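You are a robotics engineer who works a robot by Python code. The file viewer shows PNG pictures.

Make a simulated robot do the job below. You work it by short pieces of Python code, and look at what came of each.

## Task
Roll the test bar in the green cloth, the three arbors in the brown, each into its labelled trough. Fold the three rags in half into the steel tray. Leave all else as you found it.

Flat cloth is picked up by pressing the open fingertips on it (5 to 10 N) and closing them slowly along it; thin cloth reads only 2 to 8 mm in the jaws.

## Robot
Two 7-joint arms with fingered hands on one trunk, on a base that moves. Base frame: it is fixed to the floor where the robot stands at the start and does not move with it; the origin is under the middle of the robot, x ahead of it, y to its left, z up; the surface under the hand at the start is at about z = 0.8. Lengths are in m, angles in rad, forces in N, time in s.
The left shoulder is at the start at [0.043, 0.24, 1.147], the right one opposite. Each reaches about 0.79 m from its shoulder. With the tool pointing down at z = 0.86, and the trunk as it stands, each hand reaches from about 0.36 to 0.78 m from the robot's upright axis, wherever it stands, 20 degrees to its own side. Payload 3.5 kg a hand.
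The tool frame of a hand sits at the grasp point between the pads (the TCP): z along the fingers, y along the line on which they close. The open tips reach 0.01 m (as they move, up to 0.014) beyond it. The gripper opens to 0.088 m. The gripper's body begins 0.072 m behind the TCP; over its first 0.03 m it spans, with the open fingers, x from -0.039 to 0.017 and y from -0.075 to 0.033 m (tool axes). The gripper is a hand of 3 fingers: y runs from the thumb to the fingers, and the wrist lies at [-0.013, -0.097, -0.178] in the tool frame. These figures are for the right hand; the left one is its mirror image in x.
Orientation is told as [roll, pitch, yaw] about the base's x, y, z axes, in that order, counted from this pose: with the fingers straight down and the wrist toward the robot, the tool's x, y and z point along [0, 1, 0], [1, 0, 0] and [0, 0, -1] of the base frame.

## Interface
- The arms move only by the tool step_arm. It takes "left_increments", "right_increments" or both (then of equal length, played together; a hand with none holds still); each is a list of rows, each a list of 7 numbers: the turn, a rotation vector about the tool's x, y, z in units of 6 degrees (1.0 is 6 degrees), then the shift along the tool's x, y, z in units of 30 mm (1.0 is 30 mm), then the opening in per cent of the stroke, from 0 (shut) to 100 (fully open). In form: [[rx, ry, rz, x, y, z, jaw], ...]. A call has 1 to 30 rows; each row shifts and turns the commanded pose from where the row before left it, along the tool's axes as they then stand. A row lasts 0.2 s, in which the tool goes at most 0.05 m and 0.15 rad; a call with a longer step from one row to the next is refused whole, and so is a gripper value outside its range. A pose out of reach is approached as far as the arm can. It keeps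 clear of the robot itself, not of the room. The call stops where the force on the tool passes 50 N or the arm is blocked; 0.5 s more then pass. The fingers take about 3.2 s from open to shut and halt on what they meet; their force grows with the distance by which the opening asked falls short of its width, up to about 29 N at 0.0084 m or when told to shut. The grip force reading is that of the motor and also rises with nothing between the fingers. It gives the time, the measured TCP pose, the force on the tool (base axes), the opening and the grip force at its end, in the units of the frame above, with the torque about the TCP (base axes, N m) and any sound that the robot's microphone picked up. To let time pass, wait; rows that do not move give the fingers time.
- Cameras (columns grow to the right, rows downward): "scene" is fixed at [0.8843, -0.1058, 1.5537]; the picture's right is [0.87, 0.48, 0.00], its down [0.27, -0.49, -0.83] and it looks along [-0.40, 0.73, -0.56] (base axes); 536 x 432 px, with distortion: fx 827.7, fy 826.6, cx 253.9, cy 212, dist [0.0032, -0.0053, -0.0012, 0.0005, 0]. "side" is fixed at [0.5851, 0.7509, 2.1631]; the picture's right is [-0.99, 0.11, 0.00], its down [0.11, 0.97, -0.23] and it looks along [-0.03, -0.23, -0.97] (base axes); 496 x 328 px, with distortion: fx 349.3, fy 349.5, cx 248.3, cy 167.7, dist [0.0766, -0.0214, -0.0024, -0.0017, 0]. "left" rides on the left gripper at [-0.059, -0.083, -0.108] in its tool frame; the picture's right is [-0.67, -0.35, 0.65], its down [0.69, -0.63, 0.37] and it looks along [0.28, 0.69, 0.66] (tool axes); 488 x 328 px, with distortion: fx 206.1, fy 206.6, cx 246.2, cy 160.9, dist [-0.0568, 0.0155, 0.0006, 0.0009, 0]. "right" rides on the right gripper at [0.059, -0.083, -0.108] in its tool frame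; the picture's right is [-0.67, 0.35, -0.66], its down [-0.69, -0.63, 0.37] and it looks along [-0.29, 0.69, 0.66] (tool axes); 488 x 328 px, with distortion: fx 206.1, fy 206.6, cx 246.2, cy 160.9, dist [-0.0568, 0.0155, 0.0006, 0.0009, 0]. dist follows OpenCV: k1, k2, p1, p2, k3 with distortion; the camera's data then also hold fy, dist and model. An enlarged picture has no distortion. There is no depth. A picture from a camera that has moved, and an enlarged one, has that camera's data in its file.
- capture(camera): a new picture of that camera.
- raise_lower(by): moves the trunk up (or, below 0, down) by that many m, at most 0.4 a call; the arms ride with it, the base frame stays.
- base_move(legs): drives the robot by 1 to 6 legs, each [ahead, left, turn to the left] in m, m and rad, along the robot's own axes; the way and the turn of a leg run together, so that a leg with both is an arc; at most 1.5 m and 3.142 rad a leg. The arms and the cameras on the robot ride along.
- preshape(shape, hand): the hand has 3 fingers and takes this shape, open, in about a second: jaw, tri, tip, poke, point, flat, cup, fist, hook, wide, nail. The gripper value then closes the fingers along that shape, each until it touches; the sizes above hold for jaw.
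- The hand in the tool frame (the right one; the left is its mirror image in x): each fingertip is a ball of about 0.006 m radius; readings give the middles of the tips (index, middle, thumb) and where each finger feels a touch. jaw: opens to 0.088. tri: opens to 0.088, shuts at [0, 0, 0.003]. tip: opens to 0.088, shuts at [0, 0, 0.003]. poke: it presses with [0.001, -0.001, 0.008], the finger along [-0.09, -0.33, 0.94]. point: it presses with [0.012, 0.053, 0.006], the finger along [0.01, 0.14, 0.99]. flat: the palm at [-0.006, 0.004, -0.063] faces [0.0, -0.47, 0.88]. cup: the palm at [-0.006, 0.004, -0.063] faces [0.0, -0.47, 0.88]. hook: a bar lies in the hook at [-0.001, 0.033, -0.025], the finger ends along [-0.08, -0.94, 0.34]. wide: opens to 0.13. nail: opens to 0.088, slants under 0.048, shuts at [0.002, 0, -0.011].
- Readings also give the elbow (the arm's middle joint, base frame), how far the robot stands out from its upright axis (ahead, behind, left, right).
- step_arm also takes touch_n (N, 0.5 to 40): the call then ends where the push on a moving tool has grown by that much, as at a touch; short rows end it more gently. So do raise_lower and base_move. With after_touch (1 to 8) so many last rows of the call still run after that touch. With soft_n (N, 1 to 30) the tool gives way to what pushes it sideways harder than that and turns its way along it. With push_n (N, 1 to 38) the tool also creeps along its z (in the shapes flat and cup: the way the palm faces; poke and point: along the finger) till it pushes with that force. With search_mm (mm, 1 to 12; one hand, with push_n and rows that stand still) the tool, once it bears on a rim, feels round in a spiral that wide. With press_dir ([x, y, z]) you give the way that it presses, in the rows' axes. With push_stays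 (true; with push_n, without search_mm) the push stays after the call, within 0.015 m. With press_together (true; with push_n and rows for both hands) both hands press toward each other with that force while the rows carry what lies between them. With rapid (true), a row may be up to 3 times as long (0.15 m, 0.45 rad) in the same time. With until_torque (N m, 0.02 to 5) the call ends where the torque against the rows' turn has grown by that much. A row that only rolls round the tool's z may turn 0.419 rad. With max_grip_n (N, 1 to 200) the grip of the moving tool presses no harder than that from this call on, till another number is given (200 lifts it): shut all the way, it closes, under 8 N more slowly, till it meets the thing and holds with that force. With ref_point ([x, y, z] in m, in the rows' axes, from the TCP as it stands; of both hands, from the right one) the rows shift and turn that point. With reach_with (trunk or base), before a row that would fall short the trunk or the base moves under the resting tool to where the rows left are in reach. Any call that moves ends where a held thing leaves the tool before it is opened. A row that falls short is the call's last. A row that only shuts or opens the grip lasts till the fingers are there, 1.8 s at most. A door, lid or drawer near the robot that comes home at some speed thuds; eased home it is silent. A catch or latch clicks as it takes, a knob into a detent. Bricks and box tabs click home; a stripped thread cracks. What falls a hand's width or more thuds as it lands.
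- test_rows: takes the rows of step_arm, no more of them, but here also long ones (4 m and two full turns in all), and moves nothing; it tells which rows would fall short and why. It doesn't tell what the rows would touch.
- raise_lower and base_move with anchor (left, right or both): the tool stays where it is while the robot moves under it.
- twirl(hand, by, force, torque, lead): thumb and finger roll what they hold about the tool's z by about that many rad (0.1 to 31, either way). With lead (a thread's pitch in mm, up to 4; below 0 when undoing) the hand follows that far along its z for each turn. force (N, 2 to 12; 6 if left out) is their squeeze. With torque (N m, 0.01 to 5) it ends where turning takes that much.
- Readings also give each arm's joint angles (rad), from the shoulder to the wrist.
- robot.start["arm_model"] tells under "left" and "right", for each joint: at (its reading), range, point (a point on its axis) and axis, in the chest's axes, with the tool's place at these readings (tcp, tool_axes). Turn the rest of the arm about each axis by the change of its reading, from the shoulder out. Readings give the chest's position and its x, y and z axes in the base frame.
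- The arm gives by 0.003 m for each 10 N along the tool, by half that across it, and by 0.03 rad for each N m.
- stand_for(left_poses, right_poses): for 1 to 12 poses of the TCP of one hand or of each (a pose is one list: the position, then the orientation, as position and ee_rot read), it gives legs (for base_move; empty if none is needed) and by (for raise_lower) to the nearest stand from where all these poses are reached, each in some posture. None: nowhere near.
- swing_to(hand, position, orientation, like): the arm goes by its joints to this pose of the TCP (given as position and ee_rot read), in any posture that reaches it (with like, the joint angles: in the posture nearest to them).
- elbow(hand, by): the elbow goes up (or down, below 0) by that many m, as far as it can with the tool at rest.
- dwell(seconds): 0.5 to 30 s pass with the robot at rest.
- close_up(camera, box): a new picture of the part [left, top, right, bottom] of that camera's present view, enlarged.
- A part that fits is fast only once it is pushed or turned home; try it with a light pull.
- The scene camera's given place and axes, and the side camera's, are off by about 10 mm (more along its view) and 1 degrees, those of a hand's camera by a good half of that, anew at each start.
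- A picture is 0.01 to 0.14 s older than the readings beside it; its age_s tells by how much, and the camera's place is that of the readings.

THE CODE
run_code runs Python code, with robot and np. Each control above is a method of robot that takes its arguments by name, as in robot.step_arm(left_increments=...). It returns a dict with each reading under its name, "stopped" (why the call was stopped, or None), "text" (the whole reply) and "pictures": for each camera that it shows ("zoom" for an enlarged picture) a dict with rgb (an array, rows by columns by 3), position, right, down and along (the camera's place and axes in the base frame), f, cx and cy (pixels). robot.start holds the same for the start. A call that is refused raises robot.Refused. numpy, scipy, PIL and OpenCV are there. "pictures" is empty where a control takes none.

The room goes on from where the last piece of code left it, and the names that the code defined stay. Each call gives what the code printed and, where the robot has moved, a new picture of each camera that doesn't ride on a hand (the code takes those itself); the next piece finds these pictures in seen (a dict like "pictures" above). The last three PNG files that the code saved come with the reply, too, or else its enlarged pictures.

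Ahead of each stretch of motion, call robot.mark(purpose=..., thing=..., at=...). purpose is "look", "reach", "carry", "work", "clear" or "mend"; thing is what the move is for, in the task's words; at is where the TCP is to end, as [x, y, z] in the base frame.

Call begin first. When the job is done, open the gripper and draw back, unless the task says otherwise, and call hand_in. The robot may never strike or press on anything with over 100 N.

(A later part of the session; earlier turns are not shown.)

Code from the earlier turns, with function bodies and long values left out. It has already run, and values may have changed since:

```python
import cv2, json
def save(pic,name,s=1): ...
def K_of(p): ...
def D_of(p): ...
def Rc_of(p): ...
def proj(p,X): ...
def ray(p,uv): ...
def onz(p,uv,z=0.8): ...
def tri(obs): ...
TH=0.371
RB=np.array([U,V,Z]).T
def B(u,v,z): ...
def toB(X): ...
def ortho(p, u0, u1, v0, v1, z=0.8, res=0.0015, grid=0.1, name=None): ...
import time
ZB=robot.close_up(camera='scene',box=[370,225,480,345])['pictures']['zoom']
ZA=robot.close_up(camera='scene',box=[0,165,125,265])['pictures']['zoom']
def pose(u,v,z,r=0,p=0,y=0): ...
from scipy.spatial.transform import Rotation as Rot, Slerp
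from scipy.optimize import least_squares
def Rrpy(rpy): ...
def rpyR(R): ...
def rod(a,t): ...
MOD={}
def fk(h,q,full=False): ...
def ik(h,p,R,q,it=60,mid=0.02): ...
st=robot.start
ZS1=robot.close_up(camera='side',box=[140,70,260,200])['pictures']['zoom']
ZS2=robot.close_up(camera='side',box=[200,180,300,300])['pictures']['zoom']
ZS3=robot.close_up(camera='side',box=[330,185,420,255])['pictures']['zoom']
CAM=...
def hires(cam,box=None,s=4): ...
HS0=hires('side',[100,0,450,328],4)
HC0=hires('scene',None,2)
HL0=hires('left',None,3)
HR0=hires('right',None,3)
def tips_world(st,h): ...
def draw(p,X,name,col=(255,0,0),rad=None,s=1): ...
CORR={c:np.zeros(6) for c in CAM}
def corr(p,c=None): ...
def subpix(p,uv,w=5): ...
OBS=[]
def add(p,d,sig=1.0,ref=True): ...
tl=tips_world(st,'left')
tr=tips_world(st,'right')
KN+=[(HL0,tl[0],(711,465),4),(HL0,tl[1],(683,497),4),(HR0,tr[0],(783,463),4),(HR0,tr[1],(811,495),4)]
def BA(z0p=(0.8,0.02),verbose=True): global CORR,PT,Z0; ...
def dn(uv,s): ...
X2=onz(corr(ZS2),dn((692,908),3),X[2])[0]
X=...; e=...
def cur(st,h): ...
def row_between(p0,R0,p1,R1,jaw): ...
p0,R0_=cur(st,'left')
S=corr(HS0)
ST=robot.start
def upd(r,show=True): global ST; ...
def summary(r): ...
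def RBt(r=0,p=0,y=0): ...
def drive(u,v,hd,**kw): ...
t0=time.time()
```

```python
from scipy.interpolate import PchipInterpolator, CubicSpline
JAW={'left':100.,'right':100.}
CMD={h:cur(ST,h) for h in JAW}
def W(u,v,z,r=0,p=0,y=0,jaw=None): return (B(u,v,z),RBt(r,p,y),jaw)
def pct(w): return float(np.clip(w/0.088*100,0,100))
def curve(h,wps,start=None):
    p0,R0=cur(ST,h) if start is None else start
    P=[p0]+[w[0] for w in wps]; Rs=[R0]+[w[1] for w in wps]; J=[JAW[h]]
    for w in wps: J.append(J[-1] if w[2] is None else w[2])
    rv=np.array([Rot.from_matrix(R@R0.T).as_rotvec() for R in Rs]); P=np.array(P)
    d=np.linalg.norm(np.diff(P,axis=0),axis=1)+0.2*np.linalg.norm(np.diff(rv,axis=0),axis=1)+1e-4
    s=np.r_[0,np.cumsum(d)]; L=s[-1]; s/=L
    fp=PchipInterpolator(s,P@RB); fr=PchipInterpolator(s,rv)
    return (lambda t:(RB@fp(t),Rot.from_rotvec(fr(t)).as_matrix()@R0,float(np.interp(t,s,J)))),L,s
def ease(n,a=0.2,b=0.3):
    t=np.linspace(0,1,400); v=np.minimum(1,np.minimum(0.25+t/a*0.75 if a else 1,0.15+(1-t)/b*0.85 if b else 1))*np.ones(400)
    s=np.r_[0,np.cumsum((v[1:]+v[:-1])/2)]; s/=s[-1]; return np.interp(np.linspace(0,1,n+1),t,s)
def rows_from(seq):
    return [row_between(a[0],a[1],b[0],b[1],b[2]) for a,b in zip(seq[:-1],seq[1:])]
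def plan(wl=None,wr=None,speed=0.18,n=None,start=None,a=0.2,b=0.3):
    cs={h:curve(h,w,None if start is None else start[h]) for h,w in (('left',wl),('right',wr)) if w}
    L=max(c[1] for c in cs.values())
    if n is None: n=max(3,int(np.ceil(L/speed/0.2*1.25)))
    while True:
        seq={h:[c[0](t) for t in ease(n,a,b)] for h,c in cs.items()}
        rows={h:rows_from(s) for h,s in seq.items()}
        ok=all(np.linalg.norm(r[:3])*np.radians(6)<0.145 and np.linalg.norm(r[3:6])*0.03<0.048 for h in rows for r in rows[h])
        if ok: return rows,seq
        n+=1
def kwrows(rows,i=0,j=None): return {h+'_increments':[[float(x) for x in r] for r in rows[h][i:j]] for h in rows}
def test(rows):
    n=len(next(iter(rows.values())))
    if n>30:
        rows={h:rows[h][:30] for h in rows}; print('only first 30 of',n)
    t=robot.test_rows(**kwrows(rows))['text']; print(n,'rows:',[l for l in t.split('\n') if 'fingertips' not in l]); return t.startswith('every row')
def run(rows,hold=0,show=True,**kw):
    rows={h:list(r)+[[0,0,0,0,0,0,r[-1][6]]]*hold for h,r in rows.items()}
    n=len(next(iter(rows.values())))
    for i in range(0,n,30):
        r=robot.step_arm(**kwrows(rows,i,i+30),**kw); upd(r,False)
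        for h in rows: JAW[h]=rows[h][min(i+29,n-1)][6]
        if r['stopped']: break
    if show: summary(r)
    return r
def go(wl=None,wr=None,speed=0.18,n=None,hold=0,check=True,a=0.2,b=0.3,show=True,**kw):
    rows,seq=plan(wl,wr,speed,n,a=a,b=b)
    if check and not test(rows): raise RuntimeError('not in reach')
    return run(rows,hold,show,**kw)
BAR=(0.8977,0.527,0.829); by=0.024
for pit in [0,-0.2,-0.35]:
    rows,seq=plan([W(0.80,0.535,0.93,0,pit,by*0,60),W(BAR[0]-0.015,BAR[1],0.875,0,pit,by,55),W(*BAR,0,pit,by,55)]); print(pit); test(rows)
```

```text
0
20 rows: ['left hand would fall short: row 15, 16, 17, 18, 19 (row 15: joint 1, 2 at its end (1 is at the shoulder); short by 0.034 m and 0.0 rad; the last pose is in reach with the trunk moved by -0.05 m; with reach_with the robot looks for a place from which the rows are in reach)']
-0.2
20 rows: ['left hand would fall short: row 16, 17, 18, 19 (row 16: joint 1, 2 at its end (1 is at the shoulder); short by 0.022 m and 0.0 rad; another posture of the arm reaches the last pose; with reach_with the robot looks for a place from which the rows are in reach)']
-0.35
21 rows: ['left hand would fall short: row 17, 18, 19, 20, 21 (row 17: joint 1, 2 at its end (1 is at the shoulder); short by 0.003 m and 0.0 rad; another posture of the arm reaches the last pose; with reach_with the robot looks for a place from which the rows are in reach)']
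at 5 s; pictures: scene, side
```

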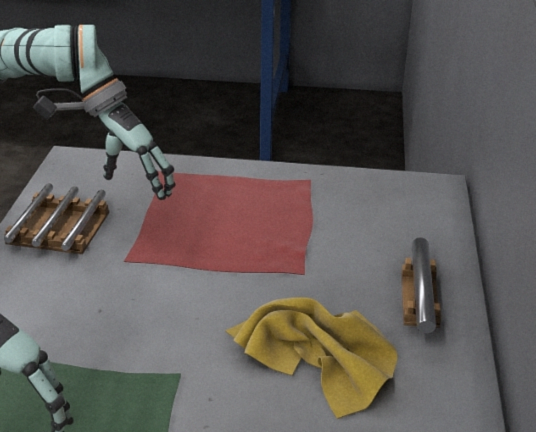

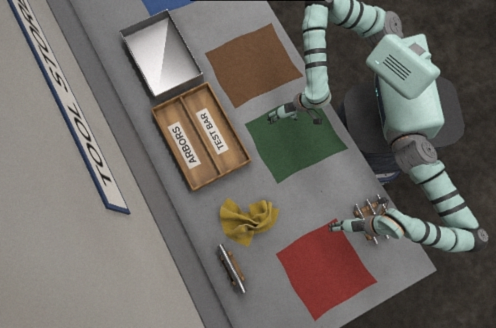

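```python
def chest(st): 
    A=np.array(st['chest axes']).T; u_,s_,v_=np.linalg.svd(A); return np.array(st['chest position']),u_@v_
def chest_at(u,v,hd,low=1.0):
    fx=0.0157+(0.0678-0.0157)*low; z=1.1482+(1.0145-1.1482)*low; pt=0.142+(0.323-0.142)*low
    Rz=Rot.from_euler('z',hd+TH).as_matrix()
    return B(u,v,0)+Rz@np.array([fx,0.003,z]),Rz@Rot.from_euler('y',pt).as_matrix()
def ikw(h,w,ch,q,**kw):
    C,A=ch; return ik(h,A.T@(w[0]-C),A.T@w[1],q,**kw)
def elb(h,q,ch): return toB(ch[0]+ch[1]@fk(h,q,True)[2][3])
def margin(h,q): r=MOD[h]['rng']; return np.minimum(q-r[:,0],r[:,1]-q).min()
def sols(h,w,ch,n=40,mid=0.0,seed=0):
    rg=np.random.default_rng(seed); r=MOD[h]['rng']; out=[]
    for i in range(n):
        q,e=ikw(h,w,ch,rg.uniform(r[:,0]*0.8,r[:,1]*0.8),mid=mid)
        if e<1.5e-3 and all(np.abs(q-o).max()>0.35 for o in out): out.append(q)
    return sorted(out,key=lambda q:elb(h,q,ch)[2])
ch=chest(ST)
for nm,w in [('now',cur(ST,'left')),('bar',W(*BAR,0,-0.25,by))]:
    print(nm)
    for q in sols('left',w,ch,60): print(q.round(2),elb('left',q,ch).round(2),round(margin('left',q),2))
print(toB(ST['left_elbow']),toB(ST['right_elbow']))
```

```text
now
[ 0.21  0.95  1.1   2.37  2.62 -2.82  1.53] [0.28 0.71 0.84] 0.04
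[ 0.08  1.01  1.12  2.37 -2.7   2.48  2.47] [0.26 0.73 0.86] 0.15
[-0.07  1.06  1.15  2.36  2.26 -2.24  1.12] [0.24 0.75 0.89] 0.15
[-0.29  1.13  1.21  2.36 -2.27  1.95  2.84] [0.21 0.77 0.93] 0.16
[-0.4   1.16  1.25  2.35  2.11 -1.83  0.91] [0.2  0.77 0.95] 0.16
[-0.94  1.24  1.47  2.35  2.01 -1.33  0.71] [0.15 0.78 1.04] 0.17
[ 2.11  0.36  1.63  2.41  0.67  2.64 -0.18] [0.47 0.35 1.09] 0.1
[ 2.16  0.36  1.66  2.41 -0.42 -2.5  -1.26] [0.46 0.35 1.11] 0.1
[ 2.51  0.42  1.81  2.4  -0.91 -1.87 -1.69] [0.42 0.36 1.21] 0.11
[2.93 0.57 1.96 2.4  1.16 1.26 0.51] [0.34 0.42 1.29] 0.04
bar
[1.33 0.66 0.66 0.72 2.82 1.16 2.65] [0.48 0.49 0.92] 0.04
[ 1.26  0.79  0.28  0.71  0.61 -1.13  0.32] [0.48 0.52 0.92] 0.68
[ 1.4   0.58  0.92  0.72  0.1  -1.15  0.  ] [0.49 0.47 0.93] 0.69
[ 1.29  1.05 -0.5   0.72  1.11 -0.95  0.56] [0.47 0.57 0.96] 0.68
[1.65 0.5  1.6  0.73 2.13 0.99 2.25] [0.49 0.43 0.97] 0.7
[ 1.38  1.14 -0.86  0.72 -2.27  0.83 -2.95] [0.48 0.58 0.98] 0.05
[ 1.39  1.15 -0.9   0.72  1.33 -0.82  0.63] [0.48 0.58 0.98] 0.69
[ 1.53  1.2  -1.29  0.73 -1.98  0.7  -2.84] [0.48 0.58 1.01] 0.16
[ 1.9   0.61  2.32  0.72 -1.16 -0.68 -0.68] [0.5  0.43 1.03] 0.25
[ 1.72  1.2  -1.79  0.73  1.8  -0.53  0.64] [0.48 0.57 1.04] 0.7
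[ 1.79  1.19 -1.97  0.73 -1.45  0.47 -2.78] [0.48 0.56 1.05] 0.22
[1.96 0.67 2.53 0.72 1.45 0.58 2.11] [0.5  0.44 1.05] 0.04
[ 1.96  1.09 -2.53  0.72  2.58 -0.31  0.27] [0.49 0.53 1.07] 0.04
[0.163  0.7832 1.01  ] [ 0.2547 -0.0873  1.186 ]
at 5 s; pictures: none, as the robot has not moved
```

```python
def simswing(h,q0,q1,ch,n=8):
    for t in np.linspace(0,1,n+1):
        q=q0+(q1-q0)*t; p,R,P,A=fk(h,q,True); print('  ',toB(ch[0]+ch[1]@p).round(3),rpyR(RB.T@ch[1]@R).round(2),'elb',toB(ch[0]+ch[1]@P[3]).round(2),'wr',toB(ch[0]+ch[1]@P[5]).round(2))
q0=np.array(ST['left_joint angles'])
pre=W(0.875,0.527,0.90,0,-0.25,by)
for seed in [(1.39,1.15,-0.9,0.72,1.33,-0.82,0.63),(1.6,1.2,-1.5,0.73,1.6,-0.6,0.64),(1.29,1.05,-0.5,0.72,1.11,-0.95,0.56)]:
    q1,e=ikw('left',pre,ch,seed,mid=0); print(q1.round(2),e); simswing('left',q0,q1,ch)
```

```text
[ 1.43  1.31 -0.88  0.96  1.37 -1.01  0.78] 8.265647163074941e-11
   [0.47  0.576 0.924] [-0.   -0.   -0.38] elb [0.16 0.78 1.01] wr [0.38 0.62 1.1 ]
   [0.526 0.576 0.904] [-0.17 -0.06 -0.3 ] elb [0.2  0.78 0.97] wr [0.43 0.65 1.07]
   [0.582 0.565 0.878] [-0.3  -0.08 -0.23] elb [0.24 0.76 0.94] wr [0.49 0.65 1.04]
   [0.636 0.545 0.851] [-0.37 -0.07 -0.19] elb [0.29 0.74 0.92] wr [0.54 0.64 1.01]
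   [0.689 0.52  0.829] [-0.39 -0.05 -0.16] elb [0.34 0.72 0.91] wr [0.6  0.61 0.98]
   [0.739 0.498 0.818] [-0.35 -0.05 -0.13] elb [0.38 0.69 0.92] wr [0.64 0.58 0.98]
   [0.787 0.489 0.822] [-0.26 -0.08 -0.09] elb [0.42 0.66 0.95] wr [0.68 0.56 0.98]
   [0.833 0.498 0.848] [-0.14 -0.14 -0.04] elb [0.44 0.63 0.98] wr [0.71 0.54 1.01]
   [0.875 0.527 0.9  ] [ 0.   -0.25  0.02] elb [0.46 0.61 1.02] wr [0.74 0.54 1.05]
[ 1.75  1.38 -1.53  0.97  1.59 -0.79  0.81] 3.2255852167418026e-10
   [0.47  0.576 0.924] [-0.   -0.   -0.38] elb [0.16 0.78 1.01] wr [0.38 0.62 1.1 ]
   [0.522 0.555 0.891] [-0.24 -0.03 -0.33] elb [0.21 0.78 0.96] wr [0.44 0.64 1.06]
   [0.574 0.52  0.855] [-0.41 -0.02 -0.3 ] elb [0.26 0.76 0.93] wr [0.5  0.63 1.01]
   [0.623 0.478 0.821] [-0.5   0.02 -0.29] elb [0.31 0.73 0.92] wr [0.56 0.6  0.97]
   [0.669 0.441 0.794] [-0.5   0.06 -0.28] elb [0.36 0.7  0.92] wr [0.61 0.56 0.95]
   [0.716 0.421 0.779] [-0.43  0.07 -0.24] elb [0.41 0.67 0.94] wr [0.65 0.52 0.94]
   [0.769 0.427 0.786] [-0.3   0.02 -0.17] elb [0.44 0.64 0.98] wr [0.69 0.51 0.95]
   [0.825 0.463 0.824] [-0.15 -0.08 -0.08] elb [0.45 0.62 1.02] wr [0.72 0.51 0.99]
   [0.875 0.527 0.9  ] [ 0.   -0.25  0.02] elb [0.46 0.61 1.07] wr [0.74 0.54 1.05]
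[ 1.28  1.18 -0.45  0.96  1.19 -1.18  0.72] 6.32725195868361e-11
   [0.47  0.576 0.924] [-0.   -0.   -0.38] elb [0.16 0.78 1.01] wr [0.38 0.62 1.1 ]
   [0.528 0.592 0.915] [-0.12 -0.09 -0.27] elb [0.19 0.78 0.97] wr [0.43 0.66 1.08]
   [0.585 0.599 0.896] [-0.23 -0.14 -0.18] elb [0.23 0.77 0.93] wr [0.48 0.67 1.05]
   [0.641 0.594 0.874] [-0.3  -0.15 -0.11] elb [0.28 0.75 0.91] wr [0.53 0.67 1.02]
   [0.696 0.579 0.853] [-0.32 -0.14 -0.07] elb [0.32 0.72 0.9 ] wr [0.58 0.65 1.  ]
   [0.747 0.558 0.841] [-0.3  -0.14 -0.04] elb [0.37 0.69 0.9 ] wr [0.63 0.63 0.99]
   [0.795 0.538 0.842] [-0.23 -0.15 -0.02] elb [0.41 0.66 0.92] wr [0.67 0.59 1.  ]
   [0.838 0.526 0.86 ] [-0.13 -0.18 -0.  ] elb [0.44 0.63 0.94] wr [0.71 0.56 1.01]
   [0.875 0.527 0.9  ] [ 0.   -0.25  0.02] elb [0.46 0.6  0.98] wr [0.74 0.54 1.05]
at 5 s; pictures: none, as the robot has not moved
```

```python
pre=W(0.865,0.53,0.95,0,-0.25,by)
q1,e=ikw('left',pre,ch,(1.29,1.05,-0.5,0.72,1.11,-0.95,0.56),mid=0); print(q1.round(2),e); simswing('left',q0,q1,ch)
def swing(h,w,like=None):
    kw={} if like is None else dict(like=[float(x) for x in like])
    return upd(robot.swing_to(hand=h,position=w[0].tolist(),orientation=rpyR(w[1]).tolist(),**kw))
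zs=[(ch[0]+ch[1]@fk('left',q0+(q1-q0)*t)[0])[2] for t in np.linspace(0,1,20)]
if min(zs)>0.872:
    swing('left',pre,q1)
    HL1=hires('left',[120,60,400,300],3); draw(corr(HL1),[B(0.9,0.4326,0.829),B(0.8955,0.62,0.829),B(*BAR)],'a.png',rad=0.0125)
```

```text
[ 1.35  1.23 -0.44  0.99  1.25 -1.31  0.74] 3.1906332684994276e-10
   [0.47  0.576 0.924] [-0.   -0.   -0.38] elb [0.16 0.78 1.01] wr [0.38 0.62 1.1 ]
   [0.527 0.59  0.917] [-0.11 -0.09 -0.28] elb [0.2  0.78 0.97] wr [0.43 0.65 1.08]
   [0.583 0.594 0.902] [-0.21 -0.14 -0.2 ] elb [0.24 0.77 0.94] wr [0.48 0.67 1.06]
   [0.639 0.587 0.886] [-0.27 -0.15 -0.15] elb [0.28 0.75 0.92] wr [0.53 0.66 1.04]
   [0.693 0.571 0.873] [-0.29 -0.15 -0.11] elb [0.33 0.72 0.91] wr [0.58 0.65 1.02]
   [0.744 0.551 0.869] [-0.27 -0.15 -0.08] elb [0.37 0.69 0.91] wr [0.63 0.62 1.02]
   [0.791 0.534 0.879] [-0.21 -0.16 -0.06] elb [0.41 0.66 0.93] wr [0.67 0.59 1.03]
   [0.832 0.525 0.905] [-0.11 -0.19 -0.02] elb [0.44 0.63 0.96] wr [0.7  0.56 1.06]
   [0.865 0.53  0.95 ] [ 0.   -0.25  0.02] elb [0.46 0.6  1.  ] wr [0.73 0.54 1.1 ]
at 5 s; pictures: none, as the robot has not moved
```

```python
swing('left',pre,q1)
HL1=hires('left',[120,60,400,300],3); draw(corr(HL1),[B(0.9,0.4326,0.829),B(0.8955,0.62,0.829),B(*BAR)],'a.png',rad=0.0125)
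rows,seq=plan([W(BAR[0]-0.008,BAR[1],0.868,0,-0.25,by,55),W(*BAR,0,-0.25,by,55)]); test(rows)
```

```text
t=8.7 stopped: None
  left pos [0.865  0.5301 0.95  ] rpy [ 0.    -0.248  0.025] F [ 0.2  0.  -2. ] T [ 0.06 -0.08  0.09] w 0.0877 gf 0.0 q [ 1.33  1.23 -0.39  1.03  1.24 -1.34  0.76]
  right pos [0.4804 0.1362 0.9265] rpy [ 0.     0.004 -0.376] F [-1.2  0.2 -1. ] T [-0.14 -0.23 -0.11] w 0.0877 gf 0.0 q [ 2.4   0.7  -1.66  1.91 -2.22  1.56 -1.83]
  base [-0.0089  0.2916] -0.378 chest [0.057  0.2681 1.0155] pitch 0.324 [-0.105, 0.349]
5 rows: ['every row is in reach']
at 9 s; pictures: scene, side, a.png
```

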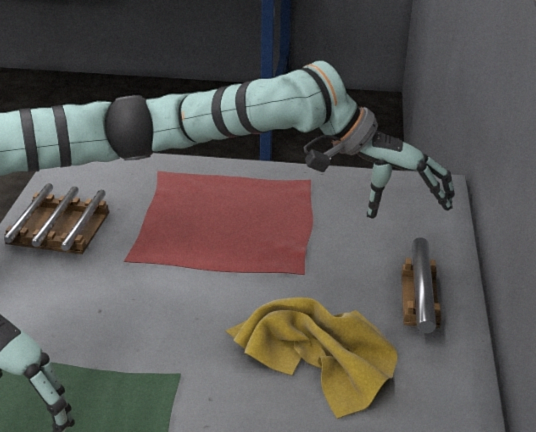

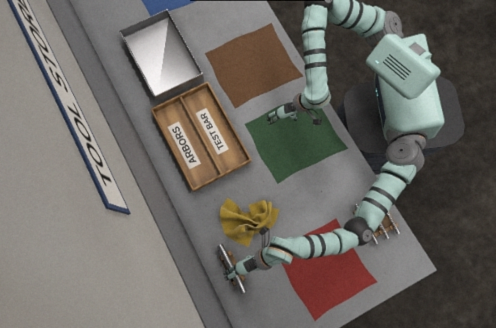

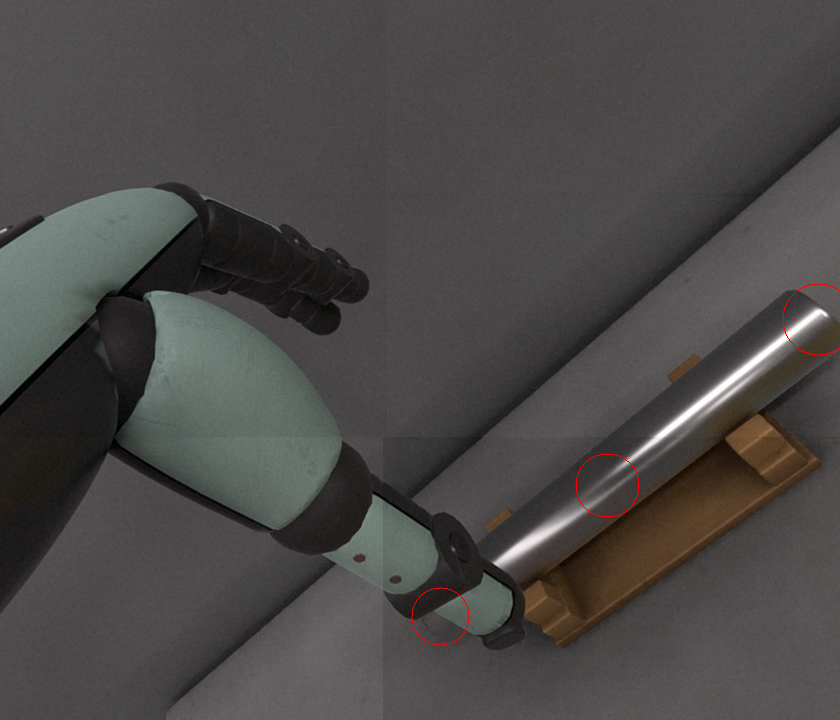

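```python
go([W(BAR[0]-0.009,BAR[1],0.868,0,-0.25,by,60),W(BAR[0]+0.0005,BAR[1],0.8275,0,-0.25,by,52)],n=9,check=False)
def grip(l=None,r=None,n=2,**kw):
    rows={h:[[0,0,0,0,0,0,float(j)]]*n for h,j in (('left',l),('right',r)) if j is not None}
    return run(rows,**kw)
grip(l=0,n=2)
print(ST['text'])
HL1=hires('left',[170,90,370,290],3); save(HL1,'a.png')
z=robot.close_up(camera='scene',box=[340,180,500,345])['pictures']['zoom']; save(z,'b.png',2)
```

```text
t=11.0 stopped: None
  left pos [0.8984 0.527  0.8267] rpy [-0.    -0.246  0.025] F [-0.3  0.6 -0.6] T [-0.04 -0.01  0.04] w 0.0412 gf 0.0 q [ 1.26  1.05 -0.44  0.76  1.08 -0.98  0.59]
  right pos [0.4803 0.1362 0.9265] rpy [ 0.     0.004 -0.376] F [-1.2  0.2 -1. ] T [-0.14 -0.22 -0.11] w 0.0877 gf 0.1 q [ 2.4   0.7  -1.66  1.91 -2.22  1.56 -1.83]
  base [-0.009   0.2916] -0.378 chest [0.0572 0.268  1.0155] pitch 0.324 [-0.105, 0.349]
  > left joints allow a turn about the tool's z of: [0.349, -0.873]
t=13.8 stopped: None
  left pos [0.8984 0.5275 0.8277] rpy [ 0.    -0.246  0.027] F [ 0.2  0.2 -2. ] T [ 0.02  0.05 -0.05] w 0.0133 gf 29.3 q [ 1.25  1.06 -0.44  0.78  1.08 -0.99  0.6 ]
  right pos [0.481  0.1364 0.9263] rpy [ 0.     0.004 -0.376] F [-1. -0. -1.] T [-0.15 -0.24 -0.07] w 0.0877 gf 0.0 q [ 2.4   0.7  -1.66  1.92 -2.22  1.56 -1.83]
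  base [-0.0089  0.2916] -0.378 chest [0.0587 0.2684 1.0154] pitch 0.326 [-0.105, 0.349]
  > left_touch: [[-0.0074, 0.0149, -0.0169], [0.01, 0.0158, -0.0128], [-0.0003, -0.0034, -0.011]]
  > left joints allow a turn about the tool's z of: [0.349, -0.873]
clock: 13.8
left_position: [0.646, 0.8173, 0.8277]
left_ee_rot: [0.0, -0.246, 0.398]
left_ft_force: [0.1, 0.3, -2.0]
left_mean force: [0.04, 0.1, -0.87]
left_ft_torque: [0.0, 0.05, -0.05]
left_gripper_width: 0.0133
left_gripper_force: 29.3
left_shape: jaw
left_fingertips: [[-0.005, 0.0055, 0.0], [0.0087, 0.0046, -0.001], [0.0003, -0.0021, -0.0033]]
left_touch: [[-0.0074, 0.0149, -0.0169], [0.01, 0.0158, -0.0128], [-0.0003, -0.0034, -0.011]]
left_joint angles: [1.251, 1.061, -0.436, 0.784, 1.079, -0.993, 0.6]
left_elbow: [0.23, 0.707, 0.955]
right_position: [0.3988, 0.3015, 0.9263]
right_ee_rot: [0.0, 0.004, -0.005]
right_ft_force: [-0.9, -0.4, -1.0]
right_mean force: [-1.08, -0.4, -1.04]
right_ft_torque: [-0.05, -0.28, -0.07]
right_gripper_width: 0.0877
right_gripper_force: 0.0
right_shape: jaw
right_fingertips: [[0.0043, 0.049, 0.0018], [-0.0089, 0.0504, 0.0032], [-0.0004, -0.0503, 0.0012]]
right_joint angles: [2.398, 0.703, -1.655, 1.915, -2.215, 1.564, -1.829]
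right_elbow: [0.269, 0.011, 1.187]
left joints allow a turn about the tool's z of: [0.349, -0.873]
trunk travel left (down, up): [-0.105, 0.349]
robot x, y, heading: [-0.114, 0.2685, -0.007]
stands out: [0.79, 0.26, 0.58, 0.32]
chest position: [-0.0426, 0.2714, 1.0154]
chest axes: [[0.9474, -0.0065, -0.32], [0.006, 1.0, -0.0025], [0.32, 0.0005, 0.9474]]
at 14 s; pictures: scene, side, a.png, b.png
```

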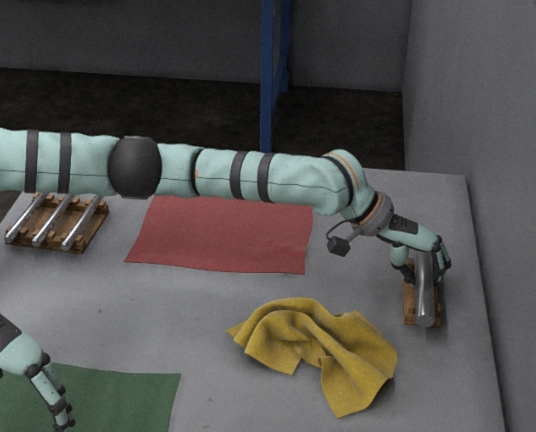

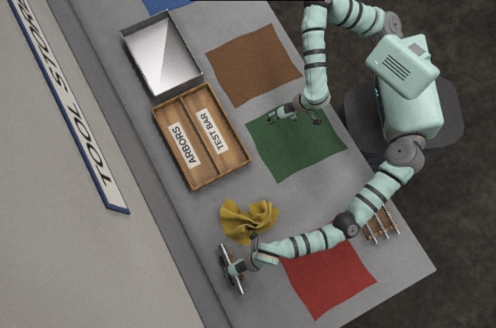

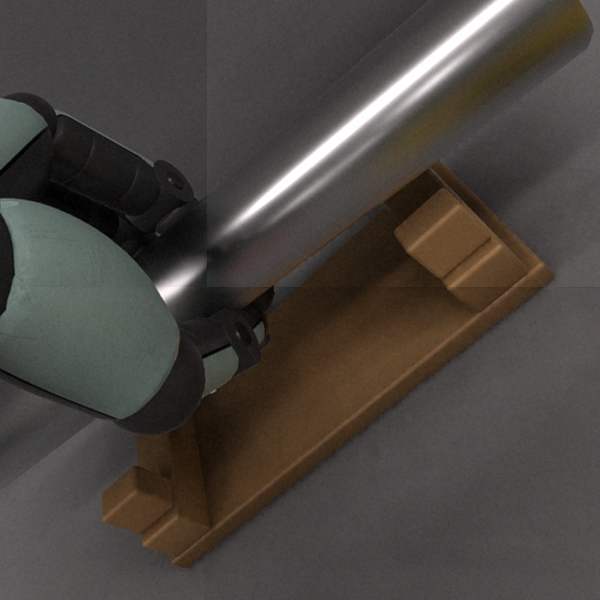

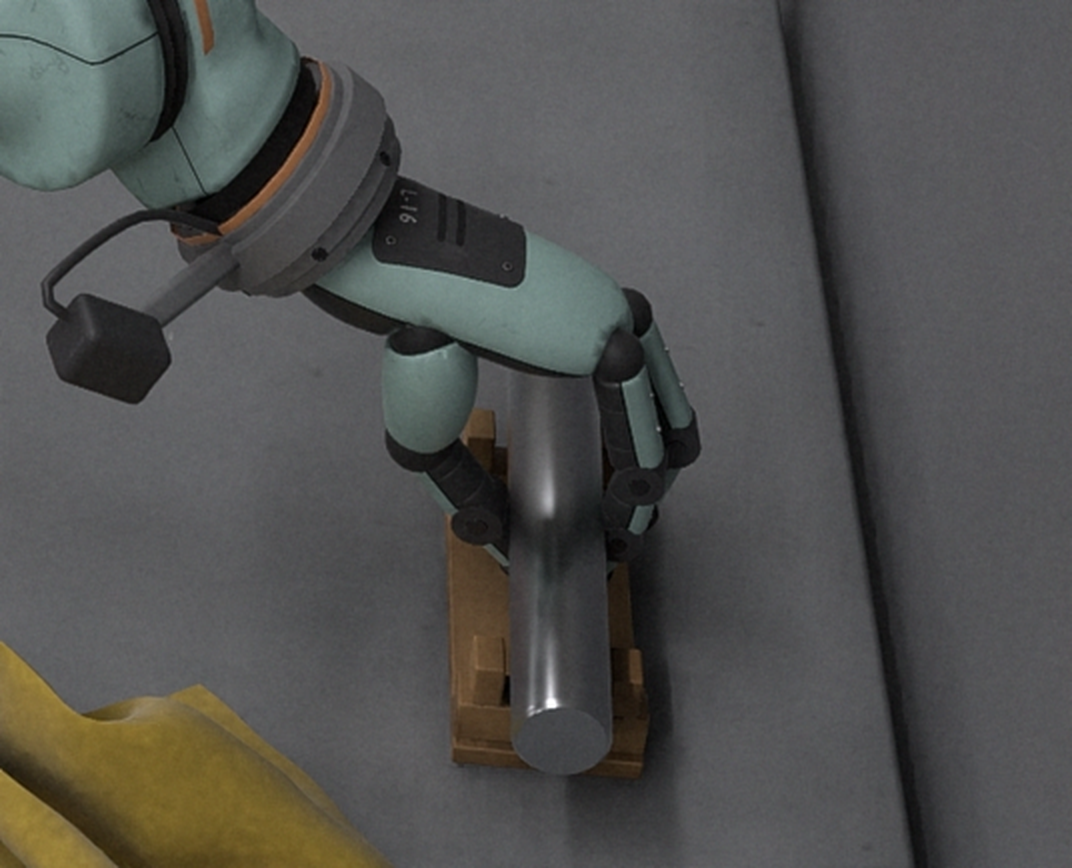

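```python
robot.mark(purpose='carry',thing='test bar',at=B(0.37,0.184,0.82).tolist())
go([W(0.893,0.527,0.87,0,-0.25,by),W(0.82,0.52,0.92,0,-0.2,0.0),W(0.60,0.50,0.93,0,0,-0.378)],speed=0.16)
print(ST['left_fingertips'],ST.get('left_touch'))
HC=hires('scene',[60,60,380,330],3); save(HC,'a.png')
HS=hires('side',[230,150,370,280],6); save(HS,'b.png')
```

```text
18 rows: ['every row is in reach']
t=18.6 stopped: None
  left pos [0.5996 0.5007 0.9283] rpy [-0.002 -0.007 -0.38 ] F [ 0.5  1.5 -7.9] T [-0.27  0.21  0.05] w 0.007 gf 28.9 q [ 0.09  1.57  0.61  2.05  1.89 -1.59  0.99]
  right pos [0.481  0.1366 0.9261] rpy [ 0.     0.004 -0.376] F [ 1.6  0.6 -1.1] T [-0.07  0.16 -0.15] w 0.0877 gf 0.0 q [ 2.4   0.7  -1.66  1.91 -2.21  1.56 -1.83]
  base [-0.0089  0.2916] -0.378 chest [0.0576 0.2686 1.0148] pitch 0.325 [-0.105, 0.349]
  > left_touch: [[-0.007, 0.0132, -0.0171], [0.0062, 0.0139, -0.016], [-0.0023, -0.0092, -0.0182]]
  > left joints allow a turn about the tool's z of: [1.396, -1.92]
[[-0.0055, 0.004, 0.001], [0.0082, -0.0018, -0.0023], [-0.0005, -0.0029, -0.0001]] [[-0.007, 0.0132, -0.0171], [0.0062, 0.0139, -0.016], [-0.0023, -0.0092, -0.0182]]
at 19 s; pictures: scene, side, a.png, b.png
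```

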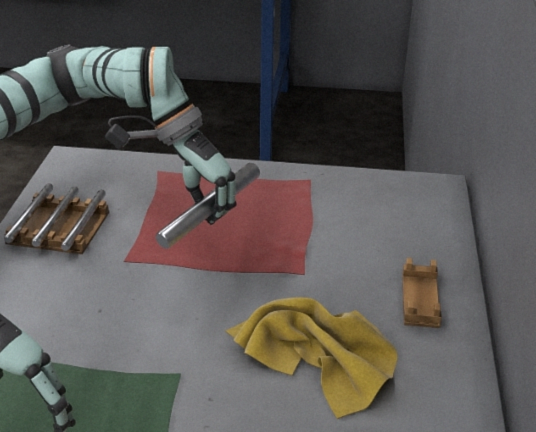

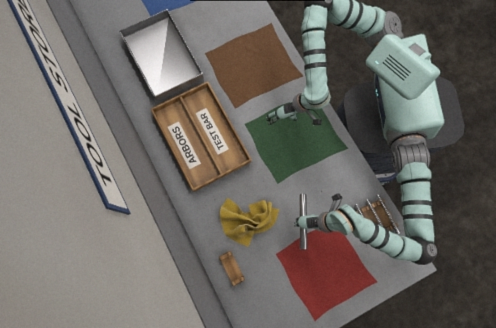

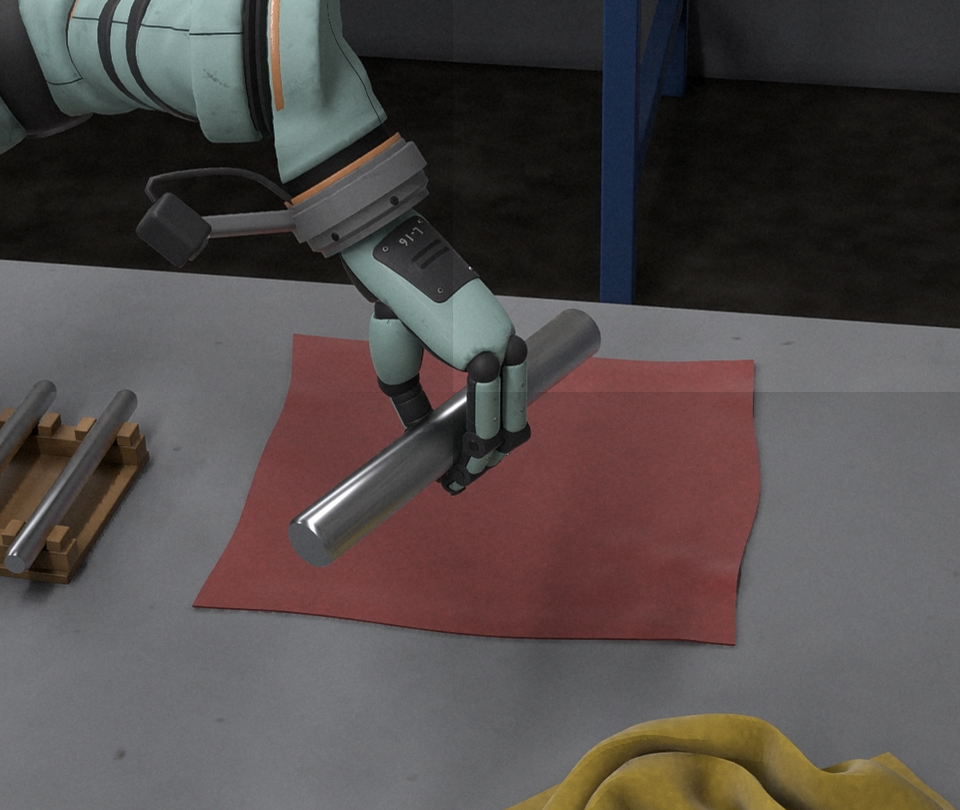

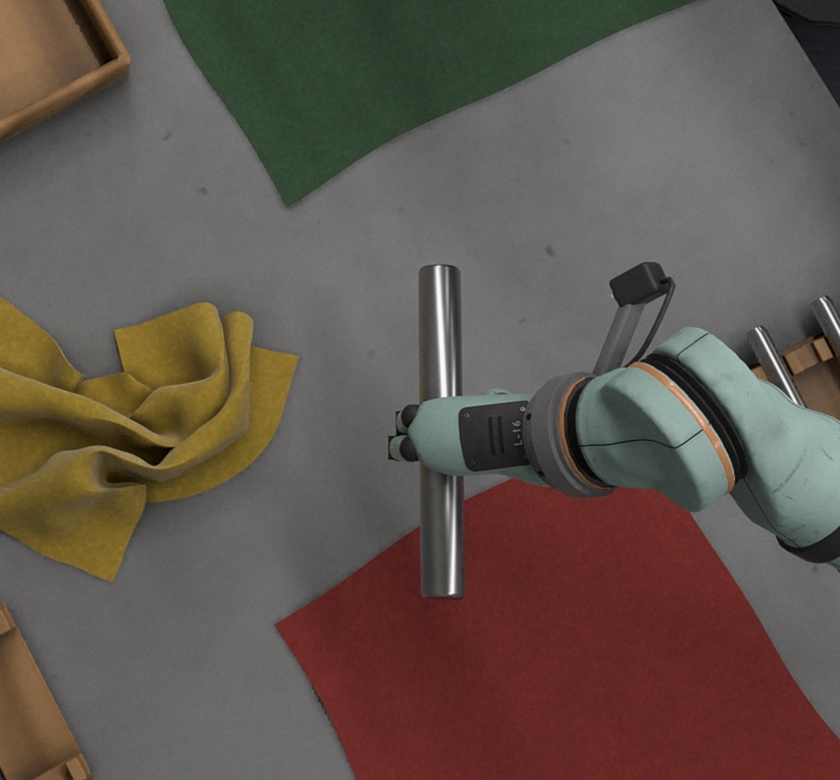

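```python
A_,e1=tri([(corr(HC),(311,541)),(corr(HS),(440,267))]); B_,e2=tri([(corr(HC),(578,333)),(corr(HS),(443,596))])
p,R=cur(ST,'left'); a=R.T@(A_-p); b=R.T@(B_-p); print(a,b,e1,e2,np.linalg.norm(a-b))
BARH=(a+b)/2; BARD=(b-a)/np.linalg.norm(b-a); print(BARH,BARD)
def flatW(h,u,v,z,tilt,yaw,s=0.0,jaw=None):
    # pose with the point of the finger underside s behind the tips at (u,v,z)
    R=RBt(0,-0.49+tilt,yaw); fd=np.array([0,0.882,0.471]); c=np.array([0,0.004,-0.063])+fd*(0.09-s)
    return (B(u,v,z)-R@c,R,jaw)
for ur,low in [(-0.13,0),(-0.2,0),(-0.2,0.5)]:
    ch=chest_at(ur,0.184,0.017,low); print('stand',ur,low)
    for nm,w in [('place',W(0.37,0.184,0.81,0,0,0)),('pinch',W(0.305,0.30,0.81,0,0,0)),('flat0',flatW('left',0.37,0.23,0.83,0.09,-0.35)),('flat1',flatW('left',0.63,0.23,0.83,0.09,-0.35))]:
        print(nm)
        for q in sols('left',w,ch,14,mid=0.02)[:4]: print('   ',q.round(2),elb('left',q,ch).round(2),round(margin('left',q),2))
```

```text
[-0.0967 -0.009  -0.0154] [ 0.0892  0.0152 -0.0306] [array([-3. , -0.6]), array([-1.8,  1.3])] [array([1. , 0.2]), array([ 0.7, -0.5])] 0.18810188650057738
[-0.0038  0.0031 -0.023 ] [ 0.9883  0.1291 -0.0811]
stand -0.13 0
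place
    [ 0.48 -0.35 -0.28  1.64  0.05 -1.72  0.88] [0.03 0.31 0.89] 0.06
    [ 0.62 -0.03 -0.55  1.65  0.41 -1.88  1.29] [0.08 0.38 0.89] 0.37
    [ 1.    0.36 -1.06  1.67  0.88 -1.83  1.86] [0.18 0.47 0.97] 0.76
    [ 1.31  0.47 -1.42  1.67  1.04 -1.63  2.1 ] [0.22 0.47 1.05] 0.84
pinch
    [ 0.3   0.13 -0.42  2.1   0.51 -1.96  1.12] [-0.    0.45  0.85] 0.42
    [ 0.16 -0.33 -0.16  2.09  0.17 -1.78  0.55] [-0.05  0.32  0.86] 0.07
    [ 1.19  0.87 -1.47  2.13  0.94 -1.64  2.19] [0.18 0.59 1.07] 0.38
flat0
    [-0.11 -0.28 -0.23  2.03  0.31 -0.98 -0.16] [-0.12  0.34  0.86] 0.12
    [ 0.74  0.77 -1.3   2.07  0.07 -1.27  1.78] [0.1  0.59 0.96] 0.44
    [ 1.34  0.73 -1.98  2.07  0.18 -1.48  2.49] [0.2  0.55 1.08] 0.45
flat1
    [ 0.86 -0.07  0.09  0.9   0.39 -0.64 -0.14] [0.14 0.38 0.93] 0.33
    [ 0.96 -0.29  0.67  0.9   0.28 -0.69 -0.6 ] [0.14 0.32 0.95] 0.11
    [ 1.08  0.38 -1.02  0.91  0.39 -0.45  0.99] [0.19 0.47 0.99] 0.78
    [ 1.34  0.45 -1.67  0.91  0.16 -0.39  1.84] [0.22 0.46 1.05] 0.85
stand -0.2 0
place
    [ 0.73 -0.35 -0.06  1.34  0.01 -1.55  0.8 ] [0.01 0.3  0.92] 0.05
    [ 0.89  0.09 -0.63  1.35  0.57 -1.68  1.35] [0.08 0.4  0.94] 0.5
    [ 1.68  0.39 -1.87  1.37 -2.53  1.09 -1.7 ] [0.17 0.42 1.14] 0.33
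    [ 1.88  0.29 -2.17  1.36  1.28 -0.85  2.14] [0.17 0.38 1.19] 0.39
pinch
    [ 0.45  0.03 -0.27  1.85  0.46 -1.83  0.95] [-0.03  0.42  0.86] 0.43
    [ 0.41 -0.31 -0.    1.84  0.18 -1.72  0.54] [-0.06  0.33  0.87] 0.09
    [ 1.62  0.78 -1.91  1.88  0.95 -1.18  2.23] [0.15 0.53 1.16] 0.64
    [ 1.75  0.73 -2.08  1.87 -2.79  1.08 -1.39] [0.16 0.51 1.19] 0.07
flat0
    [ 0.15 -0.23 -0.13  1.82  0.32 -0.99 -0.07] [-0.12  0.35  0.85] 0.17
    [ 0.71  0.67 -1.08  1.85  0.14 -1.05  1.48] [0.03 0.57 0.94] 0.66
    [ 1.03  0.77 -1.49  1.86  0.13 -1.12  1.94] [0.09 0.58 1.02] 0.65
    [ 1.42  0.71 -1.97  1.86  0.15 -1.2   2.44] [0.14 0.53 1.1 ] 0.56
flat1
stand -0.2 0.5
place
    [ 0.83 -0.36 -0.1   1.58  0.15 -1.89  0.9 ] [0.04 0.29 0.85] 0.05
    [ 0.93 -0.01 -0.43  1.58  0.59 -2.03  1.33] [0.09 0.37 0.85] 0.39
    [ 1.2   0.36 -0.88  1.6   1.01 -1.93  1.76] [0.15 0.45 0.93] 0.76
    [ 1.53  0.53 -1.34  1.61  1.21 -1.63  1.97] [0.19 0.47 1.03] 0.9
pinch
    [ 0.64  0.19 -0.33  2.06  0.81 -2.25  1.32] [0.03 0.45 0.81] 0.45
    [ 0.56 -0.35  0.    2.05  0.28 -2.06  0.65] [-0.02  0.31  0.81] 0.05
    [ 0.97  0.73 -0.82  2.08  1.13 -1.99  1.83] [0.1  0.57 0.92] 0.43
    [ 1.34  0.93 -1.27  2.09  1.17 -1.69  2.03] [0.14 0.59 1.02] 0.42
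flat0
    [ 0.26 -0.14 -0.22  2.09  0.34 -1.29  0.21] [-0.09  0.37  0.78] 0.26
    [ 1.05  0.87 -1.27  2.13  0.34 -1.32  1.79] [0.1  0.6  0.95] 0.39
    [ 1.68  0.84 -1.99  2.12  0.33 -1.35  2.46] [0.17 0.55 1.08] 0.39
flat1
    [ 1.15  0.04  0.07  0.78  0.45 -0.72 -0.03] [0.14 0.38 0.91] 0.44
    [ 1.22 -0.16  0.61  0.79  0.24 -0.76 -0.38] [0.13 0.34 0.92] 0.24
    [ 1.32  0.4  -0.98  0.79  0.74 -0.49  0.7 ] [0.17 0.45 0.96] 0.76
    [ 1.34  0.41 -1.04  0.79 -2.63  0.47 -2.64] [0.17 0.45 0.97] 0.23
at 19 s; pictures: none, as the robot has not moved
```

```python
drive(-0.15,0.184,0.012)
upd(robot.raise_lower(by=0.10,anchor='both'))
Rw=RBt(0,0,0.006); Ral=Rot.align_vectors([[1,0,0]],[BARD])[0].as_matrix()
Rpl=Rw@Ral; print(rpyR(RB.T@Rpl), toB(Rpl@BARD))
off=Rpl@BARH; print(toB(off))
pl=B(0.381,0.185,0)-off; pl[2]=0.8155
wl=[(pl+B(0,0.12,0.085),Rpl,None),(pl+B(0,0.01,0.04),Rpl,None),(pl,Rpl,None)]
wr=[W(0.33,0.05,0.925,0,0,0.1,70),W(0.305,0.0,0.90,0,0,0.1,42)]
rows,seq=plan(wl,wr,speed=0.16); test(rows)
```

```text
t=20.7 stopped: None
  left pos [0.3368 0.6054 0.9277] rpy [-0.002 -0.007  0.002] F [ 0.3  1.8 -8.5] T [-0.25 -0.05 -0.1 ] w 0.0067 gf 29.1 q [ 0.09  1.57  0.6   2.05  1.89 -1.59  0.98]
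  right pos [0.3627 0.2233 0.926 ] rpy [0.    0.003 0.006] F [-0.9 -1.9  0.9] T [ 0.3  -0.12  0.03] w 0.0877 gf 0.0 q [ 2.4   0.7  -1.66  1.91 -2.21  1.56 -1.83]
  base [-0.1475  0.1849] 0.007 chest [-0.0796  0.1878  1.0148] pitch 0.325 [-0.105, 0.35]
  > left_touch: [[-0.007, 0.0128, -0.0179], [0.0084, 0.0145, -0.0163], [-0.0021, -0.0087, -0.0183]]
t=22.9 stopped: None
  left pos [0.3365 0.6056 0.9269] rpy [-0.002 -0.007  0.001] F [-0.   1.1 -9.4] T [-0.15 -0.04 -0.05] w 0.0067 gf 29.2 q [ 0.26  1.41 -0.    1.97  1.51 -1.33  0.9 ]
  right pos [0.3628 0.2232 0.9257] rpy [0.    0.003 0.006] F [-0.1 -2.3 -2.1] T [ 0.44 -0.21  0.09] w 0.0877 gf 0.1 q [ 2.04  0.54 -1.79  1.77 -2.38  1.36 -1.68]
  base [-0.1474  0.1849] 0.006 chest [-0.1246  0.188   1.1249] pitch 0.172 [-0.205, 0.25]
  > left_touch: [[-0.0063, 0.013, -0.0178], [0.0088, 0.0134, -0.0162], [-0.0022, -0.0086, -0.0187]]
[-0.0812  0.0053  0.1354] [-0.006  1.    -0.   ]
[ 0.0035 -0.0015  0.0232]
20 rows: ['every row is in reach']
at 23 s; pictures: scene, side
```

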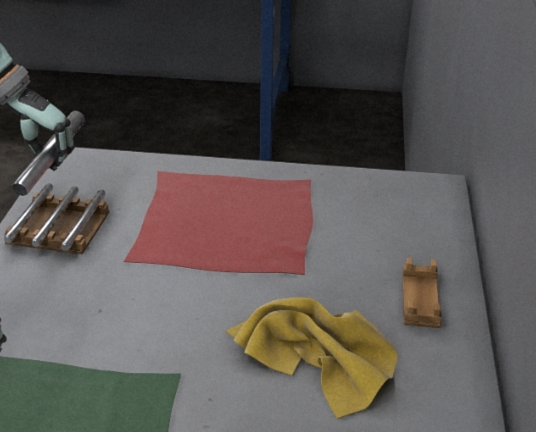

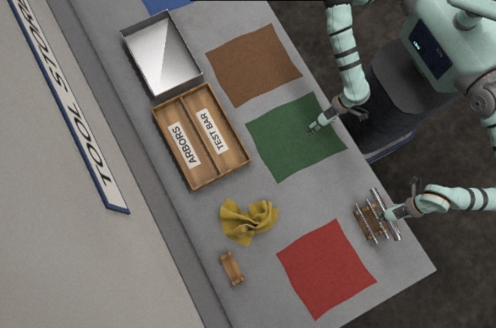

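```python
run(rows)
print(ST['left_fingertips'])
HS=hires('side',[235,70,375,200],5); save(HS,'a.png')
```

```text
t=28.1 stopped: None
  left pos [0.3776 0.1865 0.8158] rpy [-0.08   0.009  0.135] F [ 0.2  0.8 -8.2] T [-0.18  0.21  0.  ] w 0.007 gf 29.3 q [ 1.06  0.39 -0.98  1.69  0.96 -1.91  2.  ]
  right pos [ 0.3036 -0.0009  0.902 ] rpy [ 0.003 -0.002  0.097] F [-1.4 -1.4 -0.7] T [ 0.19 -0.3  -0.01] w 0.0374 gf 0.2 q [ 1.93  1.29 -2.    2.36 -2.72  1.14 -1.72]
  base [-0.1475  0.185 ] 0.007 chest [-0.1252  0.1844  1.127 ] pitch 0.169 [-0.205, 0.25]
  > left_touch: [[-0.0074, 0.0124, -0.0185], [0.0079, 0.0128, -0.0167], [-0.0016, -0.0095, -0.0194]]
  > left joints allow a turn about the tool's z of: [2.793, -1.047]
  > right joints allow a turn about the tool's z of: [5.76, -0.698]
[[-0.0057, 0.003, 0.0004], [0.0075, -0.0033, -0.0041], [0.0003, -0.0027, -0.0005]]
at 28 s; pictures: scene, side, a.png
```

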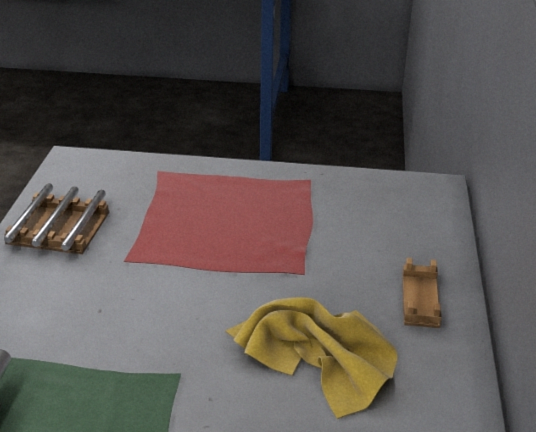

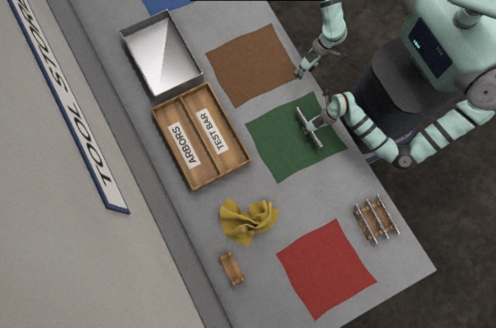

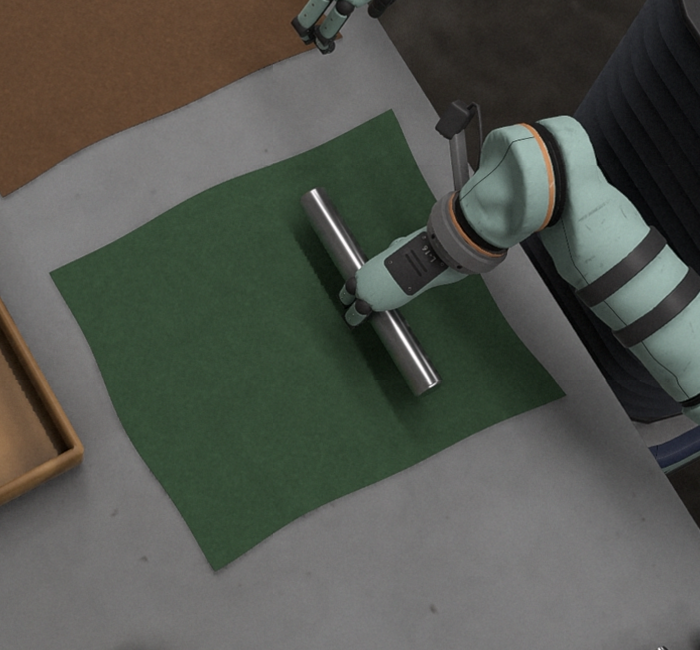

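```python
print([toB(x).round(4) for x in onz(corr(HS),[(311,194),(429,387)],0.839)])
p,R=cur(ST,'left')
dn_=R.T@np.array([0,0,-0.001])/0.03
rows={'left':[[0,0,0,*dn_,j] for j in (8,14)]+[[0,0,0,0,0,0,j] for j in (20,25,30,35,40,45,45)]}
run(rows); print(ST['left_fingertips'])
HS=hires('side',[235,70,375,200],5); save(HS,'a.png')
HL1=hires('left',[120,40,440,320],2); save(HL1,'b.png')
```

```text
[array([0.3814, 0.0912, 0.839 ]), array([0.378 , 0.2762, 0.839 ])]
t=30.8 stopped: None
  left pos [0.3778 0.1867 0.8148] rpy [-0.08   0.007  0.135] F [ 0.1 -0.5 -1.3] T [-0.    0.11 -0.06] w 0.0398 gf 0.1 q [ 1.06  0.39 -0.98  1.68  0.96 -1.9   2.  ]
  right pos [ 0.3033 -0.0009  0.9021] rpy [ 0.003 -0.002  0.097] F [-1.9 -0.5 -0.2] T [ 0.08 -0.3   0.02] w 0.0374 gf 0.1 q [ 1.93  1.28 -2.    2.35 -2.72  1.14 -1.72]
  base [-0.1475  0.185 ] 0.007 chest [-0.126   0.1843  1.127 ] pitch 0.169 [-0.205, 0.25]
  > left joints allow a turn about the tool's z of: [2.793, -1.047]
[[-0.0056, 0.0262, 0.0035], [0.0093, 0.0262, 0.0039], [-0.0004, -0.0274, 0.0014]]
at 31 s; pictures: scene, side, a.png, b.png
```

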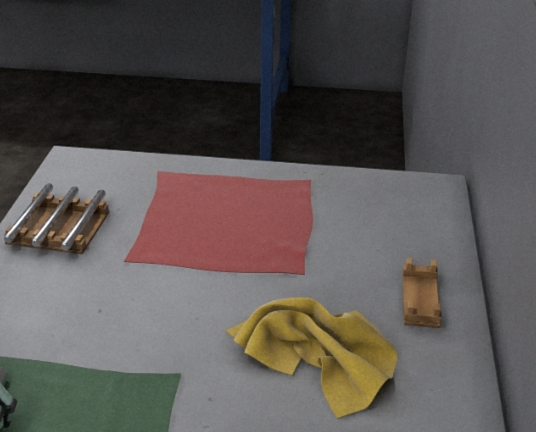

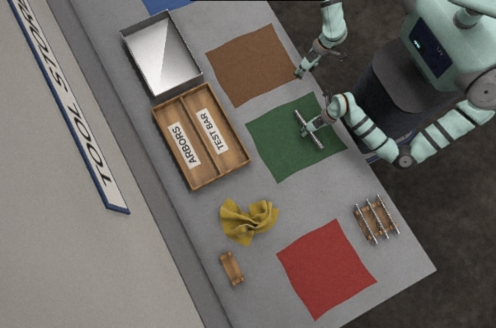

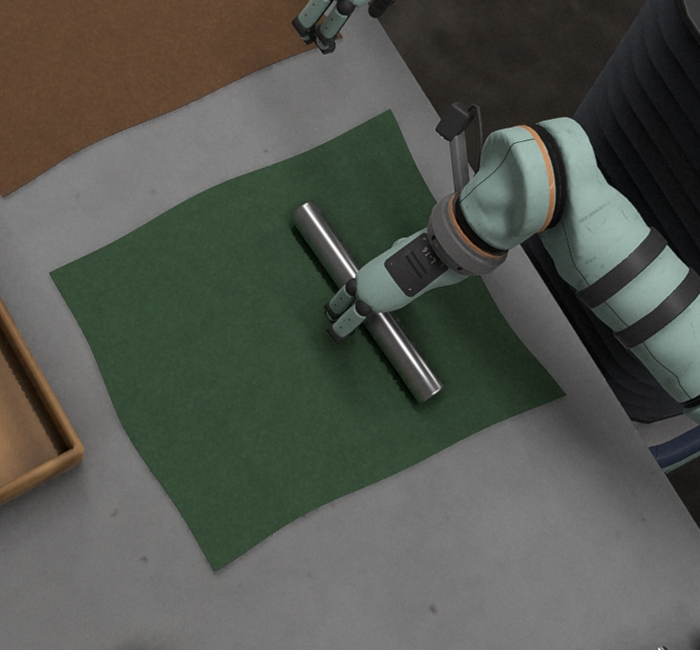

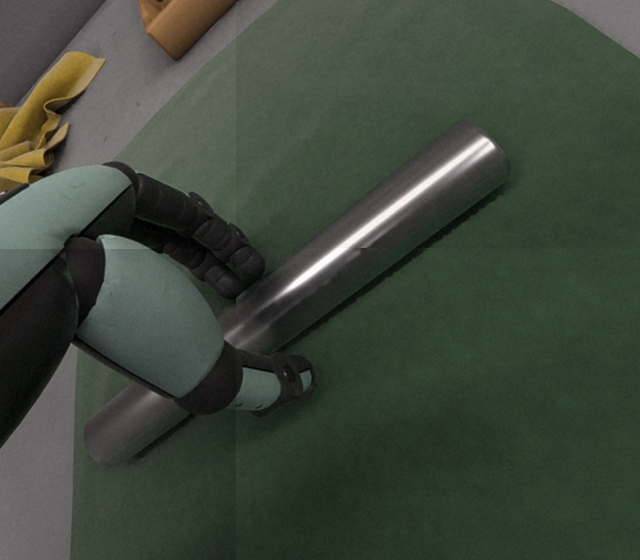

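```python
E=toB(onz(corr(HS),[(302,208),(430,394)],0.8145)); print(E, np.arctan2(E[0,0]-E[1,0],E[1,1]-E[0,1]))
print(toB(onz(corr(HL1),[(482,155),(106,440)],0.8145)))
print(toB(onz(corr(HS),[(391,110),(410,150),(430,192),(490,287),(520,335),(565,395)],0.802)))
HR1=hires('right',[100,40,440,320],2); save(HR1,'b.png')
ortho(corr(HS),0.22,0.68,-0.05,0.4,z=0.802,res=0.0006,grid=0.05,name='a.png');
```

```text
[[0.386  0.0912 0.8145]
 [0.3721 0.2778 0.8145]] 0.07438436109223298
[[0.3829 0.0949 0.8145]
 [0.3695 0.2799 0.8145]]
[[0.2725 0.0452 0.802 ]
 [0.2763 0.0839 0.802 ]
 [0.2802 0.1242 0.802 ]
 [0.2782 0.2193 0.802 ]
 [0.2774 0.2663 0.802 ]
 [0.271  0.327  0.802 ]]
at 31 s; pictures: b.png, a.png
```

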